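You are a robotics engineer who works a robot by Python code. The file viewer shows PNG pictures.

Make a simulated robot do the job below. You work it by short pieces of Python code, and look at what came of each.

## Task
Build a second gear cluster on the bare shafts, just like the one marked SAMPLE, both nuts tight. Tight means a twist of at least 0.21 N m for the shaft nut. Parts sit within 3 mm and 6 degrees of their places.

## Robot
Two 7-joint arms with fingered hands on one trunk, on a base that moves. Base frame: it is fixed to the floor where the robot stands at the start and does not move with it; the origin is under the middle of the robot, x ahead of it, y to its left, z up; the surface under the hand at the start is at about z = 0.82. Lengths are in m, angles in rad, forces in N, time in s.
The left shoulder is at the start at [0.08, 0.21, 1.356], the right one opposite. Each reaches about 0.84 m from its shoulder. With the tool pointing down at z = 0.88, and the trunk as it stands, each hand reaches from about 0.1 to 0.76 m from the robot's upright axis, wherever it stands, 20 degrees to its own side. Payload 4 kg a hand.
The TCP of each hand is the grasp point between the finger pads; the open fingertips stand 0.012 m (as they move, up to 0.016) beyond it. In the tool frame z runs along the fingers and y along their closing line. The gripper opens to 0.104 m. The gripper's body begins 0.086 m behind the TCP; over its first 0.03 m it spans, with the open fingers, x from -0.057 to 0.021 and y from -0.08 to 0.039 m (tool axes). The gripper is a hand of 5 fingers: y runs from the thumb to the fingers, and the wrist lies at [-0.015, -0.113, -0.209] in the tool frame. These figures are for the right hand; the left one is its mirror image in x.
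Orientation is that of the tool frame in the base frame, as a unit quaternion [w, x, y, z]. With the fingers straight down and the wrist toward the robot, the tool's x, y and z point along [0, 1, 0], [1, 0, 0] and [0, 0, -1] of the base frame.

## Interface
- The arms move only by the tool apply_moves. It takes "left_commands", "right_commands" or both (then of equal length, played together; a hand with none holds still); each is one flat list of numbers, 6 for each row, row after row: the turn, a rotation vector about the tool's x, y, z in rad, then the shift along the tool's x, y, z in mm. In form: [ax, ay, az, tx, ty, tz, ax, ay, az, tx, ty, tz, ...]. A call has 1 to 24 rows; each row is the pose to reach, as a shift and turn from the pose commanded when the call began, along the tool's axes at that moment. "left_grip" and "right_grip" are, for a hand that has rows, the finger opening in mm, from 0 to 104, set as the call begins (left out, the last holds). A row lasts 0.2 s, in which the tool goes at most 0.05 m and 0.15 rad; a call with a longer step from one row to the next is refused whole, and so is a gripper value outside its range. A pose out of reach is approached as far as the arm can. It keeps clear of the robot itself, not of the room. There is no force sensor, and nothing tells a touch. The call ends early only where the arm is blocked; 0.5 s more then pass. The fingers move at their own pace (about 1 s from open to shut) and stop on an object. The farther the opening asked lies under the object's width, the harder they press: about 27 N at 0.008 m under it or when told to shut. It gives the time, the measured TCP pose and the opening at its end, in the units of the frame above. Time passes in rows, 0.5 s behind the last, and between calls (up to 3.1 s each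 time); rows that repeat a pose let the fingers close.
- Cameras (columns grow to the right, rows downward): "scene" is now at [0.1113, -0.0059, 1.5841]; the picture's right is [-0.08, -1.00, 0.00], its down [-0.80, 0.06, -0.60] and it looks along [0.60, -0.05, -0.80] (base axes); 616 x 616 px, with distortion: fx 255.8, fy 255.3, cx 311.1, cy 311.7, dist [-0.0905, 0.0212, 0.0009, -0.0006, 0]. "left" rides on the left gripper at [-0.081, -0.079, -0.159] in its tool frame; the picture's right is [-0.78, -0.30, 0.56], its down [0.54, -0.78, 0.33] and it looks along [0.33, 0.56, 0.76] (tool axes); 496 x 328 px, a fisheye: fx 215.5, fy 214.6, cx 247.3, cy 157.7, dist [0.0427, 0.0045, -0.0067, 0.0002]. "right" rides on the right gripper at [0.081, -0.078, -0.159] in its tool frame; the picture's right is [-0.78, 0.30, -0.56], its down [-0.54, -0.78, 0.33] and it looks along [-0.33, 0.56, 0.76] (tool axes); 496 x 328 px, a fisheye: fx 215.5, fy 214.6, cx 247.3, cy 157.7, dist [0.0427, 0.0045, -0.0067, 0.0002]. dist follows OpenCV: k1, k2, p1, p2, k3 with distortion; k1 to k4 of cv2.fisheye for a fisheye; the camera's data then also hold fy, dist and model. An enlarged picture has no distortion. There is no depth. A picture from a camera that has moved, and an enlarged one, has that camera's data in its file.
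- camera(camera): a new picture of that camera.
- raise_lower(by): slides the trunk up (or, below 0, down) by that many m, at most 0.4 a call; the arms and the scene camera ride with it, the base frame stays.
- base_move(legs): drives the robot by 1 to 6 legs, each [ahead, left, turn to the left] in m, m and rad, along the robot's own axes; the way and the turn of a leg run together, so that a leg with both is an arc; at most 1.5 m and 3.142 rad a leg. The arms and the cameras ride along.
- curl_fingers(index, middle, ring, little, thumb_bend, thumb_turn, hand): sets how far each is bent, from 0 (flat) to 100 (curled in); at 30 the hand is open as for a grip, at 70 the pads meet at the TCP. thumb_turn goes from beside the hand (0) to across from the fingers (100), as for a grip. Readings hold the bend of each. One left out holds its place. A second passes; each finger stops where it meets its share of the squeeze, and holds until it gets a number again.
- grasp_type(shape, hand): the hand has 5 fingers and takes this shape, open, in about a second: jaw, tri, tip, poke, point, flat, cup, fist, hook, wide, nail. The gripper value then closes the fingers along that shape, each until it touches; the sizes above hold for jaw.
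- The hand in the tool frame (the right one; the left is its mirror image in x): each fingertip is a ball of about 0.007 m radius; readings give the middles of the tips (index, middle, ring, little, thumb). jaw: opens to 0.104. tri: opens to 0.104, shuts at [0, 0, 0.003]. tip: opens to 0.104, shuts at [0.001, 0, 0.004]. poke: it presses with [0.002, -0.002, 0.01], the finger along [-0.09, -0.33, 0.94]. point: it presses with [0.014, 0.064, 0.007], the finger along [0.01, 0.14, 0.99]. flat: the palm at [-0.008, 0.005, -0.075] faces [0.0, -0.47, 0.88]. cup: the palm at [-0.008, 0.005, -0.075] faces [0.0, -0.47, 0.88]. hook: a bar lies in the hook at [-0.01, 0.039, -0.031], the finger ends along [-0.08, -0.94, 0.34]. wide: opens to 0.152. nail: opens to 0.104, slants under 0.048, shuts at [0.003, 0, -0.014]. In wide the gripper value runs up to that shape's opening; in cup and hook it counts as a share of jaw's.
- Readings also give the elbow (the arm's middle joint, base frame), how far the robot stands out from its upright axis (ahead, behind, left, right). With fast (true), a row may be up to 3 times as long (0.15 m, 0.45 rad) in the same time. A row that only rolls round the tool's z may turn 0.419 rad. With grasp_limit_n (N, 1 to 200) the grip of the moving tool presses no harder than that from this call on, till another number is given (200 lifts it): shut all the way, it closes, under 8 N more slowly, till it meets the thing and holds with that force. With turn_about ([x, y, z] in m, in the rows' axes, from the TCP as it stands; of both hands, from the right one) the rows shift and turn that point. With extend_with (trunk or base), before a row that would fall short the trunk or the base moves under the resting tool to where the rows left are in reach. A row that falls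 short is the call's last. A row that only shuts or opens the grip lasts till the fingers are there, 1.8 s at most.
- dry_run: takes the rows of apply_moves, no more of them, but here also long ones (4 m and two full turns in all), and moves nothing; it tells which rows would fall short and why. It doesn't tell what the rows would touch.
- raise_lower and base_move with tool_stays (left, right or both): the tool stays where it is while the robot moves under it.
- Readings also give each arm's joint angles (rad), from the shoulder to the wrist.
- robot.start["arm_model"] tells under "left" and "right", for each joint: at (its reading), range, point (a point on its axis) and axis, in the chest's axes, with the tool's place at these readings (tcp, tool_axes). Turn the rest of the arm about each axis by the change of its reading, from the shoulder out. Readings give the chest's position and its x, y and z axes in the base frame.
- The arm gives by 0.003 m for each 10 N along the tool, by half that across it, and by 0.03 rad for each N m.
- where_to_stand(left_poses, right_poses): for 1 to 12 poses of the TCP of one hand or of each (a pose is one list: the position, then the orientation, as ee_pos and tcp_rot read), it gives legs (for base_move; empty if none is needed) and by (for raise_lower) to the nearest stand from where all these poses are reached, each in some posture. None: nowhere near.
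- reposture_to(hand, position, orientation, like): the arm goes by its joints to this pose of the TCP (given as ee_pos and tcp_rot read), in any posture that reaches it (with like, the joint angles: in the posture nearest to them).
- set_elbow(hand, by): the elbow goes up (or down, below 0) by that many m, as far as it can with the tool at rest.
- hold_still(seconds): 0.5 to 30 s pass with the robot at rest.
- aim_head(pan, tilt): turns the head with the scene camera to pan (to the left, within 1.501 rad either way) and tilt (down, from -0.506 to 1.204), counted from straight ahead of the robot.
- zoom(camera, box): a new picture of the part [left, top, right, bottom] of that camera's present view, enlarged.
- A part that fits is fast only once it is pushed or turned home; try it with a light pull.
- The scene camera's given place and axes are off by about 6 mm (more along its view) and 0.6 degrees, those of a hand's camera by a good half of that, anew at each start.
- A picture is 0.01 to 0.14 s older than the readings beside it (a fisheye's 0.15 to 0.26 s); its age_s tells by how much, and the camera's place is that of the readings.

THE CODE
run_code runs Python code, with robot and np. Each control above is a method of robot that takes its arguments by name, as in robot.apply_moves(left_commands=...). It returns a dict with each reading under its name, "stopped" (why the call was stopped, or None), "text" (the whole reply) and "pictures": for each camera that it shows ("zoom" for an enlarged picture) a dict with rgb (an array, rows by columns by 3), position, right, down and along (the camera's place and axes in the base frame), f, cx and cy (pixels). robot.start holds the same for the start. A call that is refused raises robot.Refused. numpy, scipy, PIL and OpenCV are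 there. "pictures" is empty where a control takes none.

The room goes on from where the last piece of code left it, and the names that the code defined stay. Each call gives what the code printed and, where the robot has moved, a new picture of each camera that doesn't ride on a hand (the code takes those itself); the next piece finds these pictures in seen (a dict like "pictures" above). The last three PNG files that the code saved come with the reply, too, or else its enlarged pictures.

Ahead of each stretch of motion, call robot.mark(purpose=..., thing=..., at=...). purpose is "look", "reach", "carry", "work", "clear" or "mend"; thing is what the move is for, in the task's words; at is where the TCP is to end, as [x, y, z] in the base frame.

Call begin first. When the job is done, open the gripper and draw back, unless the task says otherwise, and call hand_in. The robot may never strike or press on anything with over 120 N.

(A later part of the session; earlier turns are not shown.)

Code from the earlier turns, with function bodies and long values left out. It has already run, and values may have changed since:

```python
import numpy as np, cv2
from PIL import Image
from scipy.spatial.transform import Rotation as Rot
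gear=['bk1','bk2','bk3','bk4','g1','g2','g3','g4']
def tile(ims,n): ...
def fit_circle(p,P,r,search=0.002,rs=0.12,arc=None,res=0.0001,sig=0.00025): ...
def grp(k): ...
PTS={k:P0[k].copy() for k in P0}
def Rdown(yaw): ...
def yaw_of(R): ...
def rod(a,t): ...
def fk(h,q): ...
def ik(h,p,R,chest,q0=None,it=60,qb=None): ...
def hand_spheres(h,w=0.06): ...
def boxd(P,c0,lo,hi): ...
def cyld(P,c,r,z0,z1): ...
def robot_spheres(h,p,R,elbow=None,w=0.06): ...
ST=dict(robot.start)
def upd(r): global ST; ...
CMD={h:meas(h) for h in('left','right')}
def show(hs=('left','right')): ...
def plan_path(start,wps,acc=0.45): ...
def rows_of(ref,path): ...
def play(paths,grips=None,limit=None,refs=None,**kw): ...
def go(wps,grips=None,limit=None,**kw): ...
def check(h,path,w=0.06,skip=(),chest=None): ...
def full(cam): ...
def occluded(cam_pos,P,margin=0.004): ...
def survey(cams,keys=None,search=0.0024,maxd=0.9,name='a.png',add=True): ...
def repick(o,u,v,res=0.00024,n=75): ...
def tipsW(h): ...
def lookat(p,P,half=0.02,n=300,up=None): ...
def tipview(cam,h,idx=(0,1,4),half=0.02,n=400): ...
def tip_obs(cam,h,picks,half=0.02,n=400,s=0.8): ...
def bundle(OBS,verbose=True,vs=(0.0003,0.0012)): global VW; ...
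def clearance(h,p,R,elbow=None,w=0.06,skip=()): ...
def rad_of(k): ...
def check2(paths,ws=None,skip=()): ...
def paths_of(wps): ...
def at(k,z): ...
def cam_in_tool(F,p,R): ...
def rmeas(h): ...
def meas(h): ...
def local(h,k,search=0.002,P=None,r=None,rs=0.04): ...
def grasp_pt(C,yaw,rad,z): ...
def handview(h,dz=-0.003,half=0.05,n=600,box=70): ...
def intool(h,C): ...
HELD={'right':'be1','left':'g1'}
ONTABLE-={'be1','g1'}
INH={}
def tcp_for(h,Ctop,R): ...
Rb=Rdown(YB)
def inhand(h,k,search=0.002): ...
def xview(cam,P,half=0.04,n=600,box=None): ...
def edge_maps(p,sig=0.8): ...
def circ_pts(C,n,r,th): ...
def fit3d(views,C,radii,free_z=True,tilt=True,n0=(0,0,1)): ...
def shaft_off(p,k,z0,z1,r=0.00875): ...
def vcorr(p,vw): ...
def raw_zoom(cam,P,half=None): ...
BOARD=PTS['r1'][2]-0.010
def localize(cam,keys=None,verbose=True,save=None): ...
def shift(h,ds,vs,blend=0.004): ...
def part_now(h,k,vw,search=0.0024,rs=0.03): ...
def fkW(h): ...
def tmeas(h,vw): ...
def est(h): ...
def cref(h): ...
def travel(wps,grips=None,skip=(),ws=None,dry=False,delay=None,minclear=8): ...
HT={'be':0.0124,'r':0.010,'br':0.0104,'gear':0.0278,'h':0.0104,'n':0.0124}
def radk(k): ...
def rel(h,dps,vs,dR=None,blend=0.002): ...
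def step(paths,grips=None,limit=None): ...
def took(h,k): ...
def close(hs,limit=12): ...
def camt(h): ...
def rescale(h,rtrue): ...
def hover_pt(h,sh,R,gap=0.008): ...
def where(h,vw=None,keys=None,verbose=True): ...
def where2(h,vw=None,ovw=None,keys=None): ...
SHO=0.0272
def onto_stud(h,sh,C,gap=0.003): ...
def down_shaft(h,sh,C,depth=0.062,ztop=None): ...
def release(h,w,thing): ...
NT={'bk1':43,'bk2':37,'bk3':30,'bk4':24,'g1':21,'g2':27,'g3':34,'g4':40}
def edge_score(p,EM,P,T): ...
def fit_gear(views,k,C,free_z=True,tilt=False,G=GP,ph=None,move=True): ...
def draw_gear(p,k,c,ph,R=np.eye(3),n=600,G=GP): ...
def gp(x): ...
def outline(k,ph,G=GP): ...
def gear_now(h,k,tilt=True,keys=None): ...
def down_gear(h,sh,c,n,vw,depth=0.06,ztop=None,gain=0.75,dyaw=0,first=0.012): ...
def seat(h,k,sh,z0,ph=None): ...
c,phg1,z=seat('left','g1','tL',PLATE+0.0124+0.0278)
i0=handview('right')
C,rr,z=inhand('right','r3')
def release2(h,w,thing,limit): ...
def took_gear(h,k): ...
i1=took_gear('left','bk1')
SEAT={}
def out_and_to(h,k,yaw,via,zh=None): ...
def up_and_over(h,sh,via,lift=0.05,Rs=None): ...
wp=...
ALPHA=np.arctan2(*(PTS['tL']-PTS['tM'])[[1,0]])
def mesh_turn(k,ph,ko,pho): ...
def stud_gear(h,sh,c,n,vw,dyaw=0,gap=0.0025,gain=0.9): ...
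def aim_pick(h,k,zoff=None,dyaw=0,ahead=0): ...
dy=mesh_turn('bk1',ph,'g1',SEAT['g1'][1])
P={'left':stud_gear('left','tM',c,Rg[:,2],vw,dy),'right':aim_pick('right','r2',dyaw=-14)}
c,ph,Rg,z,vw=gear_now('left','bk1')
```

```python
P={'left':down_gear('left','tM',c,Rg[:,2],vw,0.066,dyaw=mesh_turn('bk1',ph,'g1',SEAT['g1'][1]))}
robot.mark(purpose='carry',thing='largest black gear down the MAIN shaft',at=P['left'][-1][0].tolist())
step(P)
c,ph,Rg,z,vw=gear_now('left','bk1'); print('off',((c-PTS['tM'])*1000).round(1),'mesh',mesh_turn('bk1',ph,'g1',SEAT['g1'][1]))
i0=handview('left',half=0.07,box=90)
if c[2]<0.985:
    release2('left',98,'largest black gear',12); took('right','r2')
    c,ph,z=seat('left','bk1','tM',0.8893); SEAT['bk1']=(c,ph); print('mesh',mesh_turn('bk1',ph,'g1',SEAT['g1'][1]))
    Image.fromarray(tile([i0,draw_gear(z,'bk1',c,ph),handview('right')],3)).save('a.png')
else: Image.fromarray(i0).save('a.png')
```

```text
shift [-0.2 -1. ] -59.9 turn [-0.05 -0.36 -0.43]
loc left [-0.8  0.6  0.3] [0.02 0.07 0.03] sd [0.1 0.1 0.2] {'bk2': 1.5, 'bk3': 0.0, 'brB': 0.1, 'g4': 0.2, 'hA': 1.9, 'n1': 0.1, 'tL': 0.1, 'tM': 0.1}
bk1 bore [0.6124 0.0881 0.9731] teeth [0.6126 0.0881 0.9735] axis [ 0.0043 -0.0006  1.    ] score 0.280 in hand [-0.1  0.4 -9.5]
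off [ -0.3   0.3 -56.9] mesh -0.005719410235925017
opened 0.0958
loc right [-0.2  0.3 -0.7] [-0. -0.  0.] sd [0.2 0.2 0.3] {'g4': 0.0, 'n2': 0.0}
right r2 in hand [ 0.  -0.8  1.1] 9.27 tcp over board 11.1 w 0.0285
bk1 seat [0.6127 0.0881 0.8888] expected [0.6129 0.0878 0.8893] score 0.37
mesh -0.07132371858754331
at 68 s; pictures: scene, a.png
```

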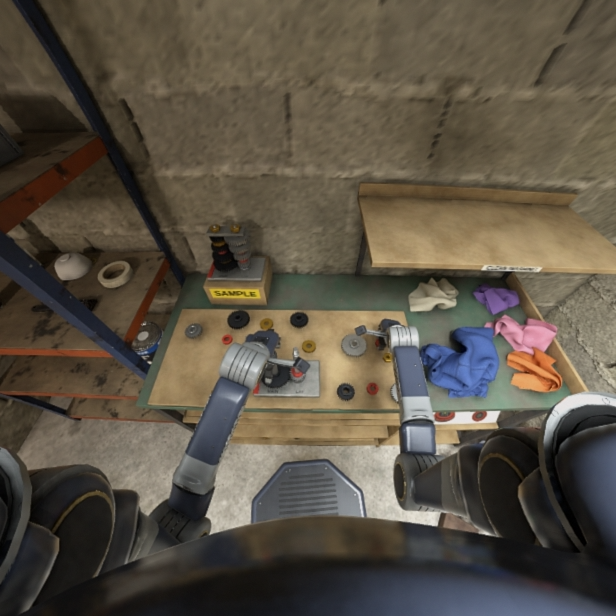

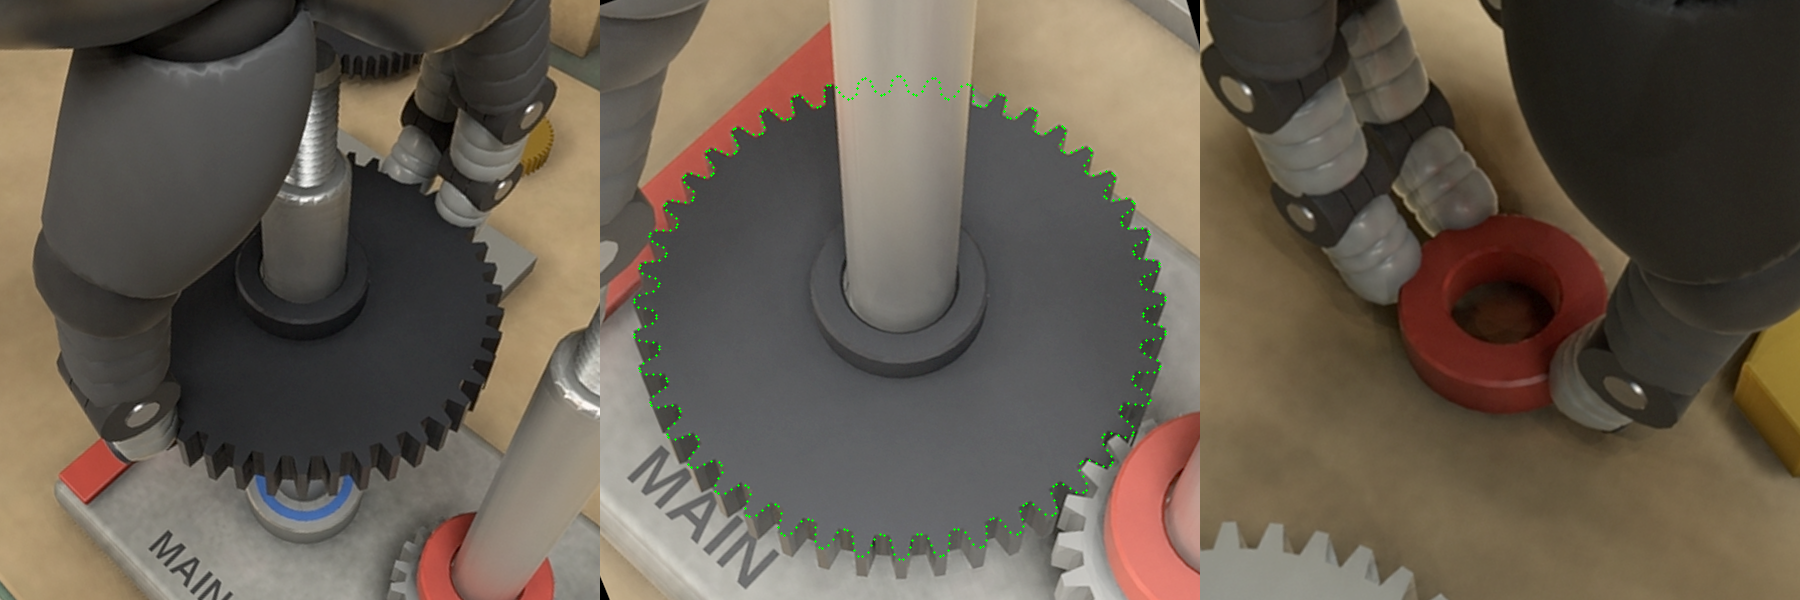

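```python
wp={'left':out_and_to('left','brA',-30,[([0.72,0.17,1.04],Rdown(-22),0.22,0.06)])}
robot.mark(purpose='reach',thing='brass ring',at=wp['left'][-1][0].tolist())
P=travel(wp,{'left':58})
P={'left':aim_pick('left','brA')}; print(check2(P))
Image.fromarray(handview('left')).save('a.png')
```

```text
{'l:sample': 39, 'l:tM': 10, 'l:tL': 43} 14
left [0.8147 0.1242 0.8613] yaw -30.13 z [ 0.0019 -0.0023 -1.    ] w 0.0581 m-c [-3.   0.5 -1.7] [-0.13 -0.11 -0.13] q [ 0.12  0.61 -0.4   0.84  0.51 -0.81 -0.48] el [0.4282, 0.2537, 1.1023]
t 71.7 chest [0.1979, 0.0192, 1.3573]
loc left [0.4 0.8 1.4] [0.   0.   0.03] sd [0.2 0.2 0.1] {'bk2': 0.0, 'bk3': 0.0, 'brA': 0.1, 'brB': 0.0, 'hA': 0.1, 'hB': 0.0}
left brA seen [0.8177 0.1238 0.8438] 9.31 shift [  2.1  -1.  -18.7]
({'l:sample': 36, 'l:tM': 64}, 3)
at 72 s; pictures: scene, a.png
```

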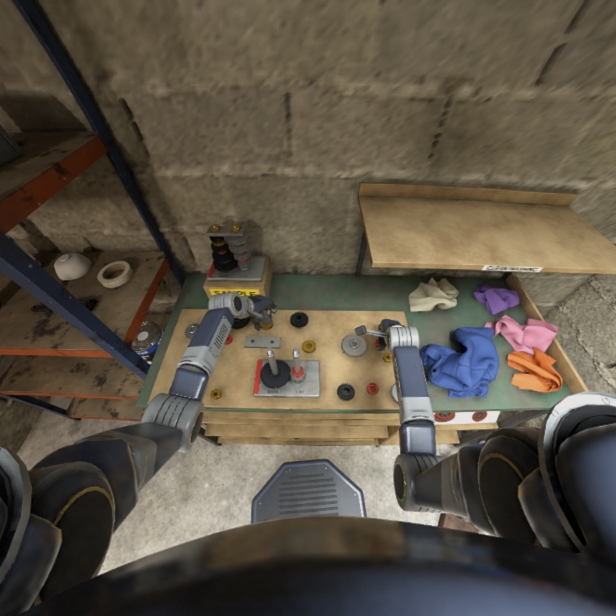

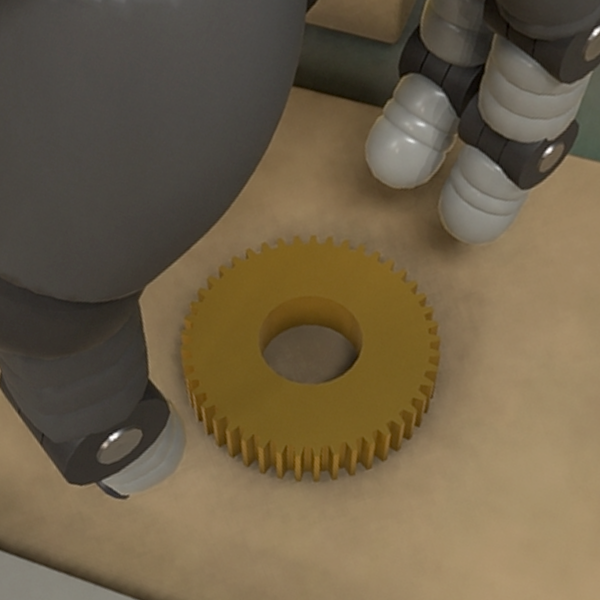

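```python
robot.mark(purpose='reach',thing='brass ring',at=P['left'][-1][0].tolist())
step(P); close(['left'],12); took('left','brA'); i0=handview('left')
if 0.03<ST['left_grip_width']<0.046:
    wp={'left':up_and_over('left','tM',[([0.72,0.17,1.07],Rdown(-20),0.2,0.07)])}
    robot.mark(purpose='carry',thing='brass ring to the MAIN shaft',at=wp['left'][-1][0].tolist())
    P=travel(wp); C=where2('left'); print('off',((C-PTS['tM'])*1000).round(1),ST['left_grip_width'])
Image.fromarray(tile([i0,handview('left')],2)).save('a.png')
```

```text
loc left [-0.5 -0.1  1.6] [0.01 0.01 0.02] sd [0.2 0.2 0.1] {'bk2': 0.0, 'bk3': 0.0, 'brB': 0.1, 'hA': 0.0, 'hB': 0.0}
left brA in hand [ 1.17 -1.5   0.55] 9.31 tcp over board 11.2 w 0.0324
{'l:sample': 37, 'l:tM': 9, 'l:tL': 48} 14
left [0.6151 0.0862 1.0524] yaw -4.85 z [-0.0048  0.0003 -1.    ] w 0.0329 m-c [ 0.9 -0.3  3.1] [ 0.02  0.27 -0.06] q [ 0.    0.21 -0.52  2.07 -0.17 -1.66  0.4 ] el [0.3188, 0.2406, 1.0607]
t 78.2 chest [0.197, 0.0186, 1.3566]
loc left [-0.9  0.4  0.5] [-0.02 -0.07 -0.03] sd [0.2 0.2 0.2] {'bk3': 0.1, 'bk4': 0.5, 'brB': 0.1, 'g4': 0.1, 'hA': 0.6, 'hB': 0.1, 'n1': 0.2, 'r1': 0.3, 'tL': 0.1, 'tM': 0.5}
own [0.6126 0.0877 1.0525] r 9.38 by size [0.6119 0.0871 1.0538]
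off [-0.6 -0.4 22.8] 0.0329
at 78 s; pictures: scene, a.png
```

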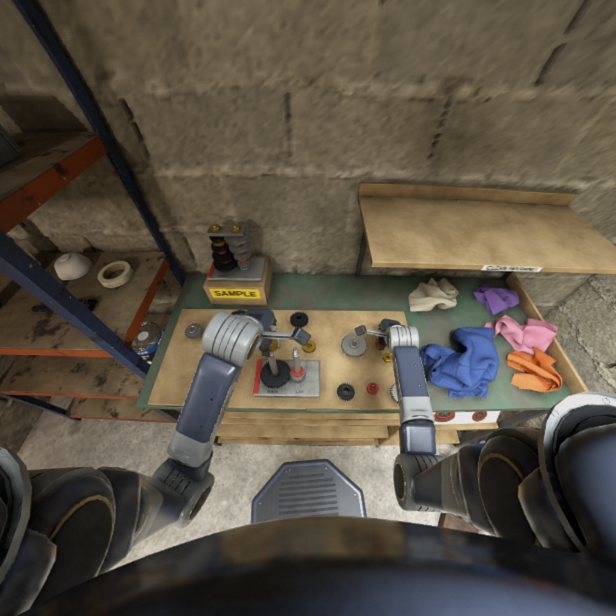

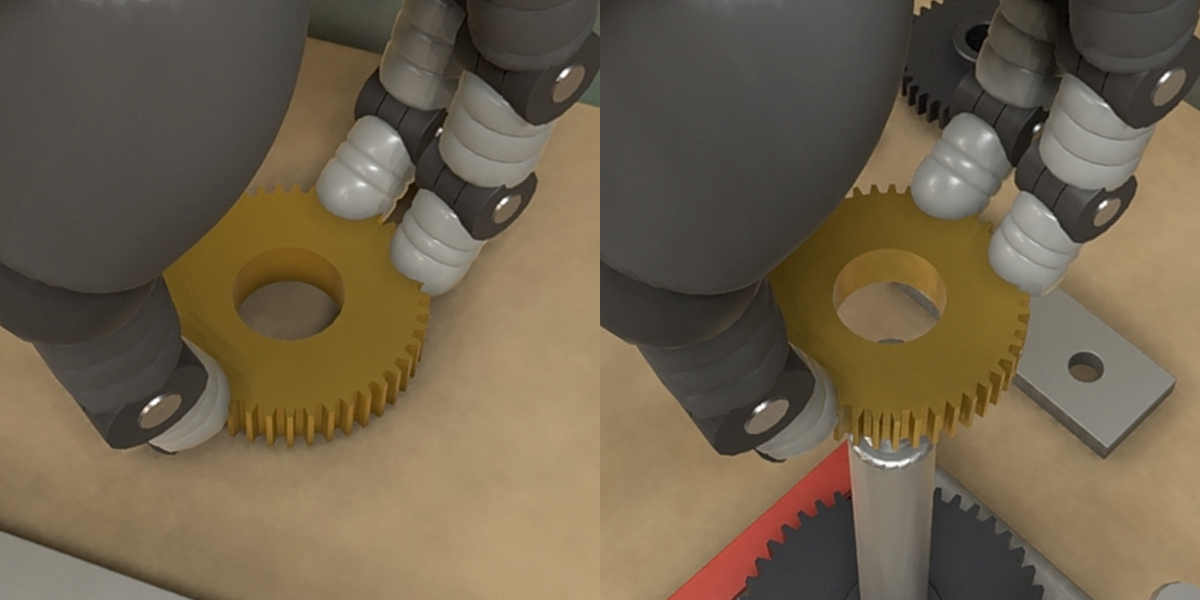

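```python
def ring_down(h,sh,C,thing,depth=0.06,ztop=None,wopen=48):
    P={h:onto_stud(h,sh,C,0.002)}
    robot.mark(purpose='carry',thing=thing,at=P[h][-1][0].tolist()); step(P)
    C=where2(h); print('off',((C-PTS[sh])*1000).round(1)); c0=intool(h,inhand(h,HELD[h])[0]); i0=handview(h)
    if np.linalg.norm((C-PTS[sh])[:2])>0.0035 or C[2]>PTS[sh][2]-0.008: print('CHECK'); return False,[i0]
    P={h:down_shaft(h,sh,C,depth,ztop)}
    robot.mark(purpose='carry',thing=thing,at=P[h][-1][0].tolist()); step(P)
    c1=intool(h,inhand(h,HELD[h])[0]); print('slip',((c1-c0)*1000).round(1),ST[h+'_grip_width']); i1=handview(h)
    if np.linalg.norm(c1-c0)>0.0025: print('CHECK'); return False,[i0,i1]
    release(h,wopen,thing); return True,[i0,i1]
ok,ims=ring_down('left','tM',C,'brass ring down the MAIN shaft',wopen=54)
ims.append(xview('left',PTS['tM']-[0,0,0.135],0.05)[1])
Image.fromarray(tile(ims,3)).save('a.png')
if ok:
    wp={'left':out_and_to('left','g2',5,[([0.68,0.24,1.05],Rdown(0),0.22,0.06)])}
    robot.mark(purpose='reach',thing='second grey gear',at=wp['left'][-1][0].tolist())
    P=travel(wp,{'left':72})
    P={'left':aim_pick('left','g2')}; print(check2(P))
    Image.fromarray(handview('left')).save('b.png')
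```

```text
shift [  0.6   0.4 -37.6]
loc left [0.4 1.9 0.3] [ 0.02  0.03 -0.05] sd [0.1 0.1 0.2] {'bk3': 0.0, 'bk4': 0.1, 'brB': 0.1, 'g4': 0.1, 'hB': 0.0, 'n1': 0.1, 'tL': 0.1, 'tM': 0.1}
own [0.6146 0.0892 1.0139] r 9.35 by size [0.6142 0.0889 1.0147]
off [  1.5   1.2 -16.1]
shift [-1.5 -1.2] -44.5
slip [-0.2  0.3 -0. ] 0.0325
opened 0.0538
{'l:sample': 77, 'l:tM': 9, 'l:tL': 48} 15
left [0.8027 0.3759 0.8799] yaw 4.92 z [-0.002 -0.002 -1.   ] w 0.0715 m-c [ 1.6 -0.3  1.9] [-0.11  0.12 -0.08] q [ 0.47  0.55 -0.2   0.97  0.28 -0.88 -0.28] el [0.3986, 0.2963, 1.0904]
t 86.9 chest [0.1963, 0.0203, 1.3568]
loc left [-2.1  0.7  1.1] [-0.04 -0.   -0.06] sd [0.2 0.2 0.2] {'bk2': 0.1, 'g2': 0.1, 'r1': 0.0}
left g2 seen [0.8012 0.3762 0.8611] 9.33 shift [  0.2  -0.4 -30.9]
({'l:sample': 76}, 4)
at 87 s; pictures: scene, a.png, b.png
```

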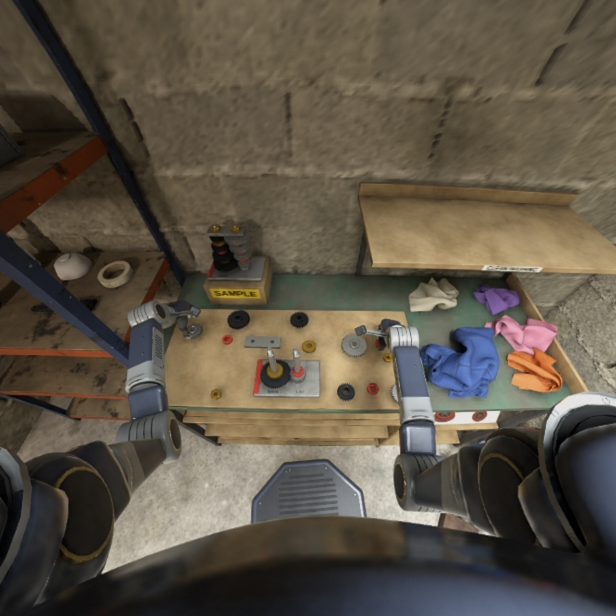

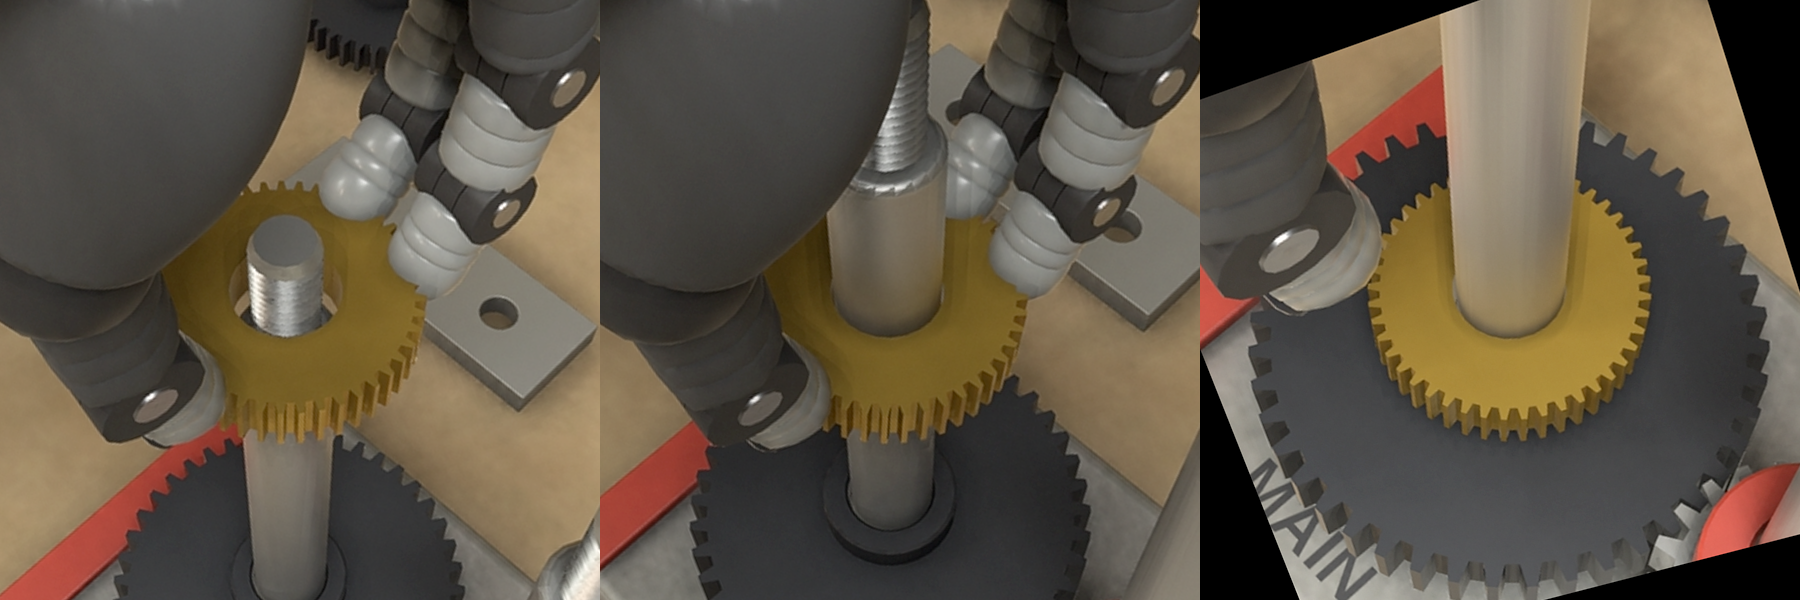

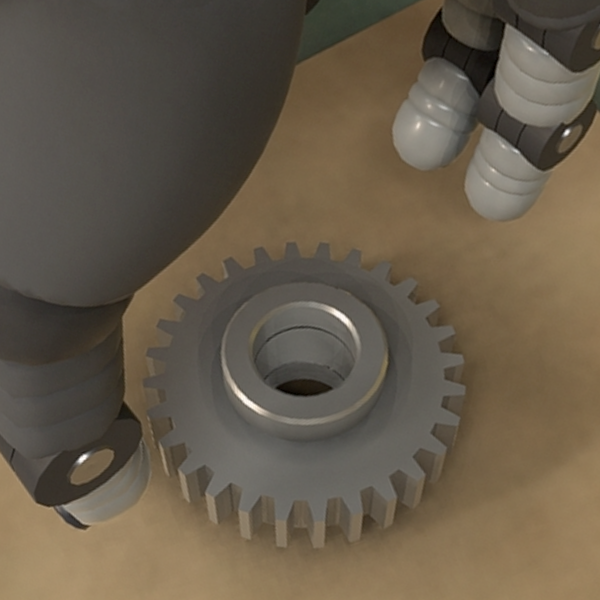

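```python
robot.mark(purpose='reach',thing='second grey gear',at=P['left'][-1][0].tolist())
step(P); close(['left'],16); i0=took_gear('left','g2')
if 0.04<ST['left_grip_width']<0.058:
    wp={'left':up_and_over('left','tL',[([0.66,0.21,1.09],Rdown(-2),0.2,0.08)])}
    robot.mark(purpose='carry',thing='second grey gear to the LAY shaft',at=wp['left'][-1][0].tolist())
    P=travel(wp); c,ph,Rg,z,vw=gear_now('left','g2'); print('off',((c-PTS['tL'])*1000).round(1))
    Image.fromarray(tile([i0,draw_gear(z,'g2',c,ph,Rg)],2)).save('a.png')
```

```text
loc left [-1.6  0.2  0.7] [-0.01  0.   -0.01] sd [0.3 0.2 0.3] {'bk2': 0.0, 'r1': 0.1}
loc left [-1.6  0.2  0.7] [-0.01  0.   -0.01] sd [0.3 0.2 0.3] {'bk2': 0.0, 'r1': 0.1}
g2 bore [0.8011 0.376  0.8611] teeth [0.8011 0.3761 0.8614] axis [0.0056 0.0023 1.    ] score 0.201 in hand [  1.   -0.1 -13.3]
tcp over board 14.9 w 0.0461 [[-0.009, 0.0288, 0.0034], [0.0082, 0.0302, 0.0026], [0.0256, -0.0064, -0.0591], [0.0357, -0.0081, -0.0647], [0.0001, -0.0315, 0.0036]]
{'l:tM': 39, 'l:tL': 17} 18
left [0.6072 0.0193 1.05  ] yaw -4.75 z [-0.0044  0.003  -1.    ] w 0.0448 m-c [ 0.1 -2.1 -2.9] [0.17 0.25 0.05] q [-0.16  0.32 -0.62  1.96 -0.23 -1.72  0.63] el [0.3561, 0.2299, 1.0671]
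t 94.6 chest [0.1975, 0.0183, 1.3558]
loc left [0.8 1.2 1.2] [ 0.01 -0.02 -0.01] sd [0.3 0.3 0.2] {'bk3': 0.2, 'bk4': 0.1, 'brB': 0.0, 'g4': 0.1, 'hA': 0.2, 'hB': 0.5, 'n1': 0.1, 'n2': 0.1, 'r4': 0.0, 'tL': 2.0}
g2 bore [0.6076 0.0215 1.0645] teeth [0.6083 0.0222 1.0637] axis [0.0043 0.0148 0.9999] score 0.223 in hand [  1.7   0.  -12.5]
off [ 1.2 -0.1 33.3]
at 95 s; pictures: scene, a.png
```

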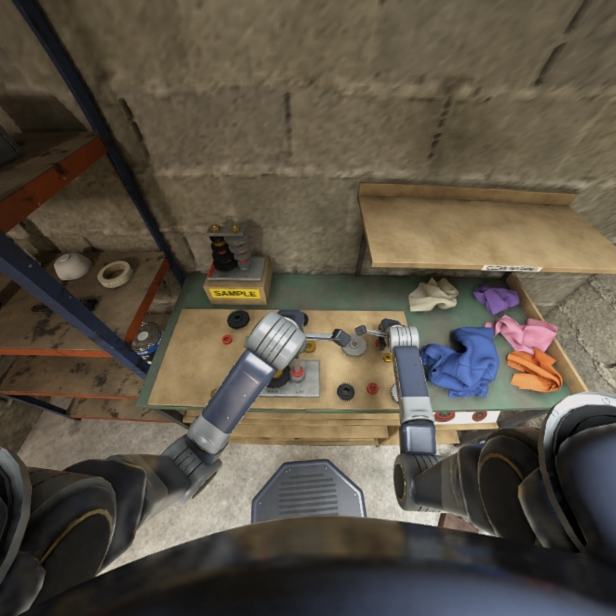

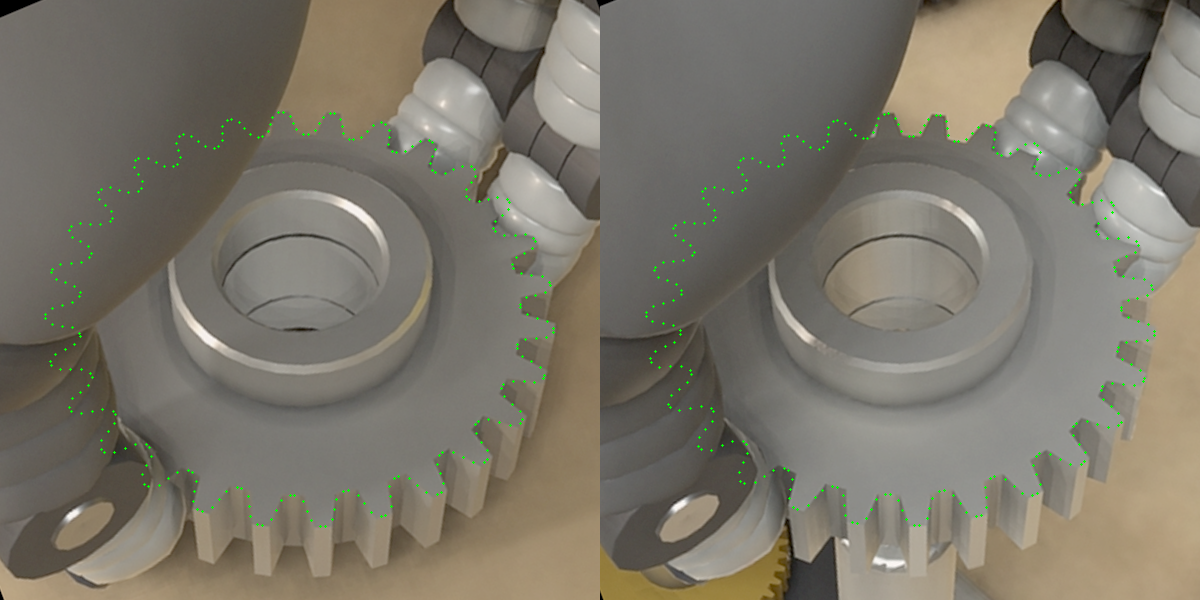

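```python
def gear_down(h,k,sh,c,ph,Rg,vw,thing,depth,mate=None,wopen=70,seat_z=None,other=None,ogrip=None):
    dy=lambda ph: mesh_turn(k,ph,mate,SEAT[mate][1]) if mate else 0
    P={h:stud_gear(h,sh,c,Rg[:,2],vw,dy(ph)),**(other or {})}
    robot.mark(purpose='carry',thing=thing,at=P[h][-1][0].tolist()); step(P)
    c,ph,Rg,z,vw=gear_now(h,k); print('off',((c-PTS[sh])*1000).round(1),'mesh',dy(ph)); ims=[draw_gear(z,k,c,ph,Rg)]
    if np.linalg.norm((c-PTS[sh])[:2])>0.0035 or c[2]>PTS[sh][2]+0.009: print('CHECK'); return False,ims
    pT,_=tmeas(h,vw); zt=max(seat_z+0.0012,c[2]+PTS[sh][2]-depth-pT[2])
    P={h:down_gear(h,sh,c,Rg[:,2],vw,ztop=zt,dyaw=dy(ph))}
    robot.mark(purpose='carry',thing=thing,at=P[h][-1][0].tolist()); step(P)
    c,ph,Rg,z,vw=gear_now(h,k); print('off',((c-PTS[sh])*1000).round(1),'aimed',zt,'mesh',dy(ph)); ims.append(handview(h,half=0.06,box=85))
    if c[2]>zt+0.0045: print('CHECK'); return False,ims
    if ogrip: release2(h,wopen,thing,ogrip)
    else: release(h,wopen,thing)
    c,ph,z=seat(h,k,sh,seat_z); SEAT[k]=(c,ph); print('mesh',dy(ph)); ims.append(draw_gear(z,k,c,ph))
    return abs(c[2]-seat_z)<0.003,ims
LZ=[0.8890+0.0379*i for i in range(4)]; print(LZ)
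ok,ims=gear_down('left','g2','tL',c,ph,Rg,vw,'second grey gear down the LAY shaft',0.062,wopen=66,seat_z=LZ[1])
Image.fromarray(tile(ims,3)).save('a.png'); print(ok)
```

```text
[0.889, 0.9269000000000001, 0.9648, 1.0027]
shift [ -1.1   0.4 -30.2] gap 5.5 turn [ 0.76 -0.22  0.  ]
loc left [-0.1  1.4  0.5] [ 0.03 -0.06 -0.04] sd [0.2 0.2 0.2] {'bk3': 0.2, 'bk4': 0.1, 'brB': 0.0, 'g4': 0.1, 'hA': 0.8, 'n1': 0.1, 'n2': 0.1, 'r4': 0.0, 'tL': 0.1}
g2 bore [0.6071 0.0238 1.0362] teeth [0.6071 0.024  1.0363] axis [-0.0004 -0.      1.    ] score 0.225 in hand [  1.6  -0.1 -12.6]
off [0.  1.7 5.9] mesh 0
shift [-0.  -1.7] -55.3 turn [-0.    0.02  0.  ]
loc left [-1.1  1.1  0.9] [-0.    0.07  0.04] sd [0.2 0.2 0.1] {'bk3': 0.2, 'bk4': 0.1, 'brB': 0.1, 'g4': 0.1, 'n1': 0.1, 'tL': 0.1}
g2 bore [0.6061 0.0219 0.9816] teeth [0.6066 0.0224 0.9811] axis [0.0025 0.0025 1.    ] score 0.205 in hand [  2.1   0.7 -11.9]
off [ -0.4   0.1 -49.3] aimed 0.9809633968131843 mesh 0
opened 0.0665
g2 seat [0.607  0.0225 0.9269] expected [0.6071 0.0223 0.9269] score 0.33
mesh 0
True
at 99 s; pictures: scene, a.png
```

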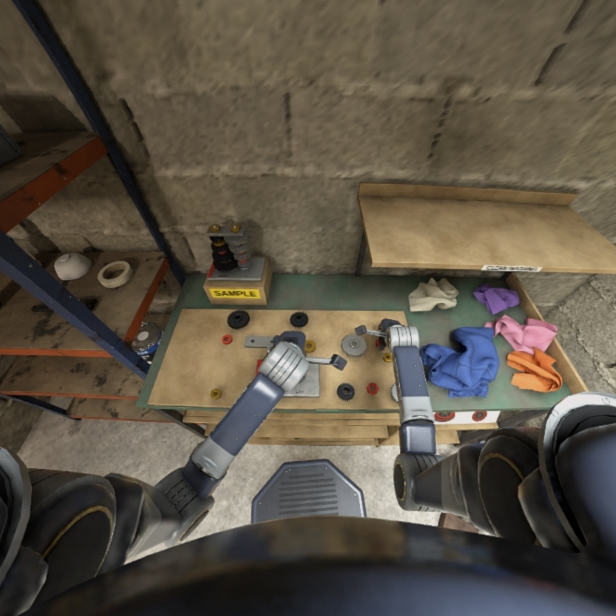

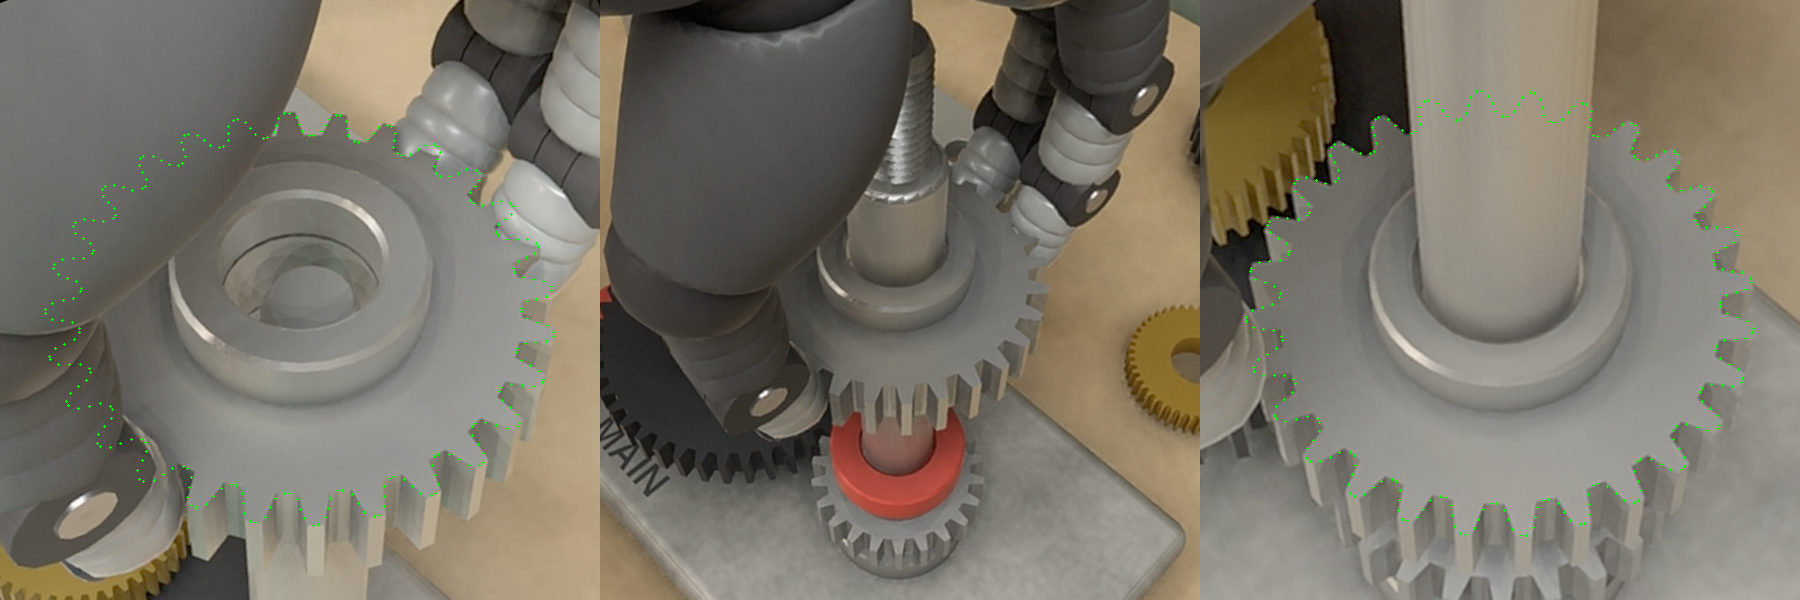

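```python
wp={'left':out_and_to('left','bk2',-8,[([0.69,0.17,1.055],Rdown(-8),0.22,0.06)]),
    'right':up_and_over('right','tL',[([0.63,-0.17,1.0],Rdown(-10),0.2,0.05),([0.61,-0.12,1.075],Rdown(-7),0.2,0.05)],lift=0.04)}
robot.mark(purpose='carry',thing='red spacer to the LAY shaft (left hand goes to the second black gear)',at=wp['right'][-1][0].tolist())
P=travel(wp,{'left':92},ws={'left':0.092},delay={'right':3})
C=where2('right'); print('off',((C-PTS['tL'])*1000).round(1),ST['right_grip_width'])
PL=aim_pick('left','bk2'); print(check2({'left':PL}))
Image.fromarray(tile([handview('left',half=0.07,box=90),handview('right')],2)).save('a.png')
```

```text
{'l:sample': 16, 'l:tM': 8, 'l:tL': 8, 'r:shelf': 44, 'r:tM': 48, 'r:tL': 7} 18
left [0.8403 0.223  0.8774] yaw -8.11 z [-0.0004  0.0009 -1.    ] w 0.0927 m-c [ 1.3 -0.  -0.6] [ 0.05  0.03 -0.11] q [ 0.22  0.61 -0.33  0.88  0.27 -0.82 -0.14] el [0.4262, 0.2709, 1.1022]
right [0.6055 0.0221 1.0494] yaw -4.83 z [-0.0038 -0.0037 -1.    ] w 0.0278 m-c [-2.4 -0.1 -0. ] [-0.21  0.22 -0.03] q [-0.41  0.33 -0.43  1.91 -0.38 -1.78  0.76] el [0.35, -0.1674, 1.0661]
t 104.3 chest [0.1964, 0.0214, 1.3559]
loc right [-0.7 -0.6 -0.3] [-0.01  0.04  0.09] sd [0.2 0.1 0.2] {'bk2': 0.1, 'bk3': 0.1, 'bk4': 0.1, 'brB': 0.0, 'g3': 0.1, 'hA': 0.1, 'hB': 0.1, 'r1': 0.1, 'r4': 0.1, 'tL': 0.1, 'tM': 0.1}
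own [0.6035 0.0211 1.0481] r 9.32 by size [0.6031 0.0215 1.0489]
off [-3.8 -1.  18.1] 0.0278
loc left [-2.5 -0.1  1.1] [-0.04 -0.02 -0.04] sd [0.2 0.2 0.2] {'bk2': 0.1, 'hA': 0.2, 'hB': 0.1, 'r1': 0.1}
left bk2 seen [0.8387 0.2228 0.8611] 9.42 shift [  0.6  -0.2 -28.5]
({'l:sample': 15}, 4)
at 104 s; pictures: scene, a.png
```

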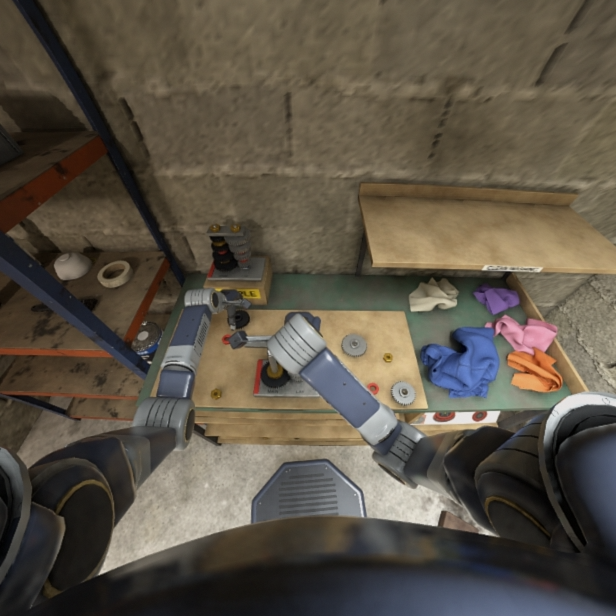

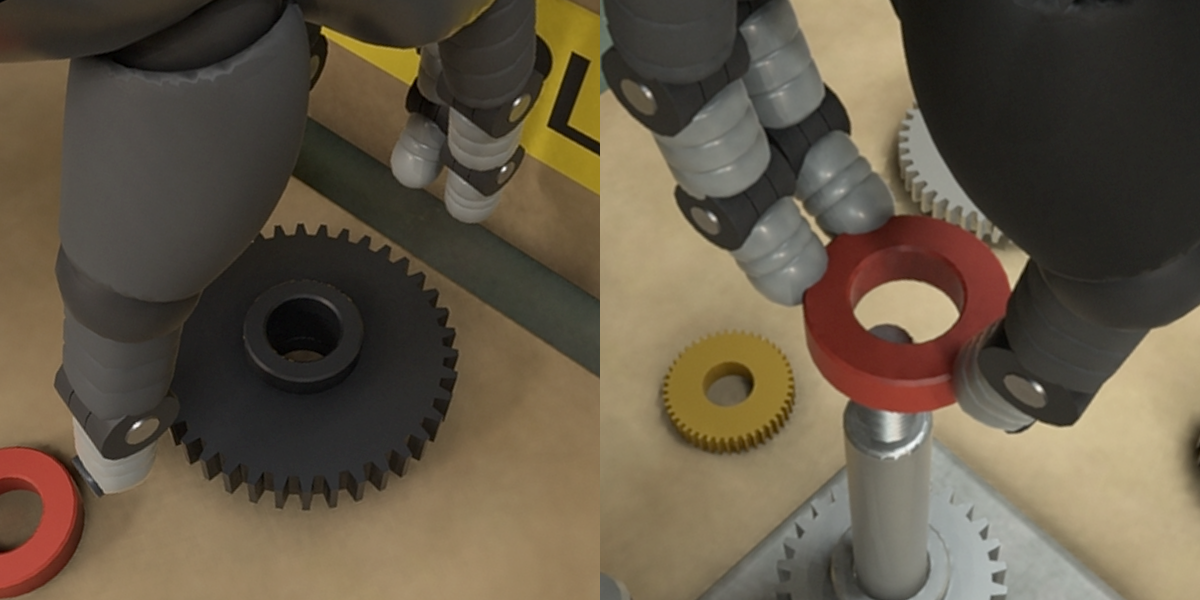

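```python
def ring_down(h,sh,C,thing,depth=0.06,ztop=None,wopen=48,other=None,olimit=None):
    o='left' if h=='right' else 'right'
    P={h:onto_stud(h,sh,C,0.002),**({o:other} if other else {})}
    robot.mark(purpose='carry',thing=thing,at=P[h][-1][0].tolist()); step(P)
    C=where2(h); print('off',((C-PTS[sh])*1000).round(1)); c0=intool(h,inhand(h,HELD[h])[0]); i0=handview(h)
    if np.linalg.norm((C-PTS[sh])[:2])>0.0037 or C[2]>PTS[sh][2]-0.008: print('CHECK'); return False,[i0]
    P={h:down_shaft(h,sh,C,depth,ztop)}
    robot.mark(purpose='carry',thing=thing,at=P[h][-1][0].tolist())
    if olimit: step({**P,o:[CMD[o]]},{o:0},12)
    else: step(P)
    c1=intool(h,inhand(h,HELD[h])[0]); print('slip',((c1-c0)*1000).round(1),ST[h+'_grip_width']); i1=handview(h)
    if np.linalg.norm(c1-c0)>0.0025: print('CHECK'); return False,[i0,i1]
    if olimit: release2(h,wopen,thing,olimit)
    else: release(h,wopen,thing)
    return True,[i0,i1]
ok,ims=ring_down('right','tL',C,'red spacer down the LAY shaft (left hand grips the second black gear)',wopen=46,other=PL,olimit=18)
ims.append(xview('right',PTS['tL']-[0,0,0.1],0.04)[1])
if ok:
    ims.append(took_gear('left','bk2')); SEAT['g2']=seat('right','g2','tL',LZ[1])[:2]; print(SEAT['g2'])
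Image.fromarray(tile(ims,2)).save('a.png')
```

```text
shift [  3.8   1.  -33.3]
loc right [-0.7 -0.7  2.2] [ 0.02  0.02 -0.01] sd [0.1 0.1 0.1] {'bk2': 0.1, 'bk3': 0.0, 'bk4': 0.1, 'brB': 0.1, 'g3': 0.1, 'hA': 0.1, 'hB': 0.0, 'r1': 0.0, 'r4': 0.1, 'tL': 0.0, 'tM': 0.1}
own [0.6098 0.0229 1.0159] r 9.35 by size [0.6091 0.0237 1.0174]
off [  2.4   1.  -13.7]
shift [-2.4 -1. ] -47.4
slip [-0.4  0.2  0. ] 0.0272
opened 0.0468
loc left [-1.1  0.3  1. ] [-0.    0.    0.01] sd [0.2 0.2 0.3] {'hA': 0.0, 'r1': 0.0}
loc left [-1.1  0.3  1. ] [-0.    0.    0.01] sd [0.2 0.2 0.3] {'hA': 0.0, 'r1': 0.0}
bk2 bore [0.839  0.2229 0.8611] teeth [0.8392 0.2231 0.8611] axis [0.0008 0.0005 1.    ] score 0.298 in hand [  0.3  -0.  -11.6]
tcp over board 16.2 w 0.0662 [[-0.0083, 0.041, 0.0043], [0.0087, 0.04, 0.0038], [0.0251, -0.0038, -0.0641], [0.0357, -0.006, -0.07], [0.0, -0.0411, 0.0031]]
g2 seat [0.6071 0.0223 0.9271] expected [0.6071 0.0223 0.9269] score 0.29
(array([0.6071, 0.0223, 0.9271]), np.float64(0.11656986490858058))
at 109 s; pictures: scene, a.png
```

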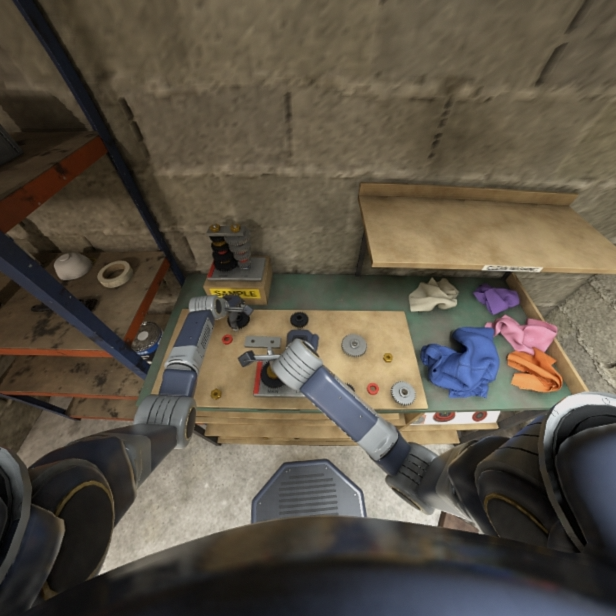

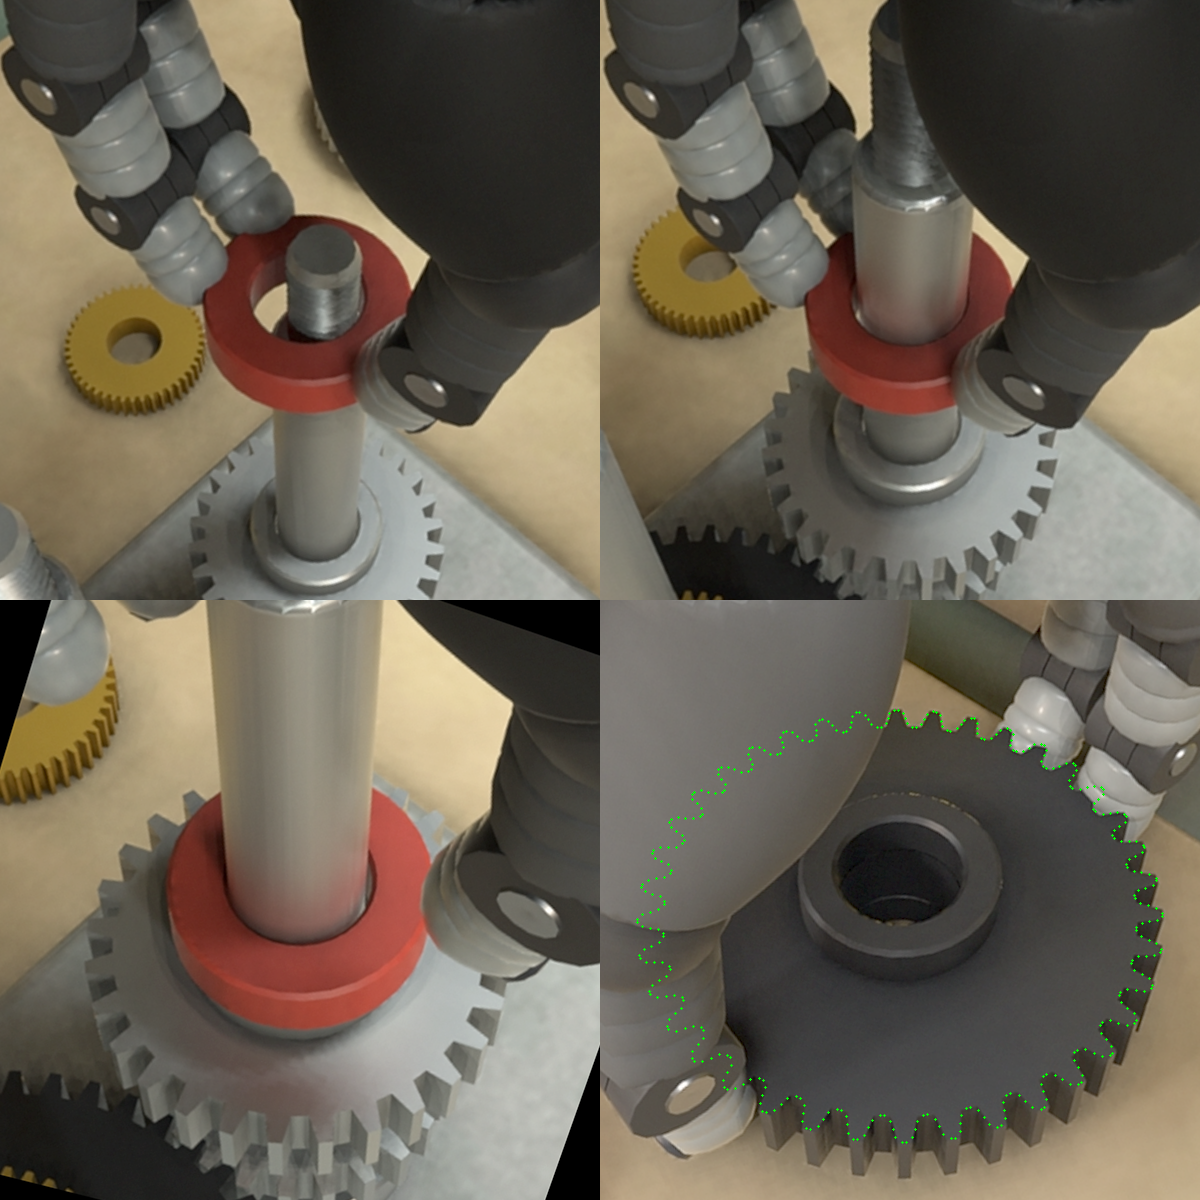

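```python
wp={'right':out_and_to('right','g3',-8,[([0.59,-0.11,1.05],Rdown(-6),0.22,0.06)]),
    'left':up_and_over('left','tM',[([0.71,0.2,1.085],Rdown(-6),0.2,0.07)])}
robot.mark(purpose='carry',thing='second black gear to the MAIN shaft (right hand goes to the third grey gear)',at=wp['left'][-1][0].tolist())
P=travel(wp,{'right':86})
c,ph,Rg,z,vw=gear_now('left','bk2'); print('off',((c-PTS['tM'])*1000).round(1))
PR=aim_pick('right','g3'); print(check2({'right':PR}))
Image.fromarray(tile([draw_gear(z,'bk2',c,ph,Rg),handview('right',half=0.07,box=90)],2)).save('a.png')
```

```text
{'l:sample': 23, 'l:tM': 27, 'l:tL': 57, 'r:shelf': 75, 'r:tM': 50, 'r:tL': 11} 15
right [ 0.5319 -0.2881  0.8791] yaw -7.94 z [-0.0001  0.0036 -1.    ] w 0.0845 m-c [ 1.3 -3.3  1.1] [0.2  0.01 0.06] q [ 0.13 -0.4   0.3   1.89  0.34 -0.89 -0.36] el [0.1423, -0.1664, 1.085]
left [0.6134 0.0851 1.0546] yaw -4.87 z [-0.0038  0.0034 -1.    ] w 0.0658 m-c [ 0.6 -2.3  0.1] [ 0.19  0.22 -0.07] q [ 0.02  0.22 -0.55  2.07 -0.17 -1.67  0.4 ] el [0.3205, 0.2406, 1.059]
t 113.0 chest [0.1955, 0.019, 1.3558]
loc left [-0.7  0.9 -0.5] [-0.05 -0.06 -0.07] sd [0.2 0.2 0.2] {'bk3': 0.1, 'bk4': 0.1, 'brB': 0.1, 'g4': 0.1, 'hA': 3.5, 'hB': 0.5, 'n1': 0.1, 'r1': 0.6, 'tL': 0.1, 'tM': 3.3}
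bk2 bore [0.6121 0.0865 1.0658] teeth [0.6128 0.0871 1.0649] axis [0.0082 0.0137 0.9999] score 0.319 in hand [  0.9   0.1 -10.7]
off [-0.  -0.7 34.5]
loc right [ 0.   1.5 -0.1] [-0.02 -0.    0.08] sd [0.2 0.2 0.2] {'bk4': 0.1, 'g3': 0.2, 'g4': 0.1, 'n2': 0.1, 'r4': 0.1}
right g3 seen [ 0.5308 -0.2848  0.8611] 9.3 shift [ -1.5   1.7 -28.9]
({}, 4)
at 113 s; pictures: scene, a.png
```

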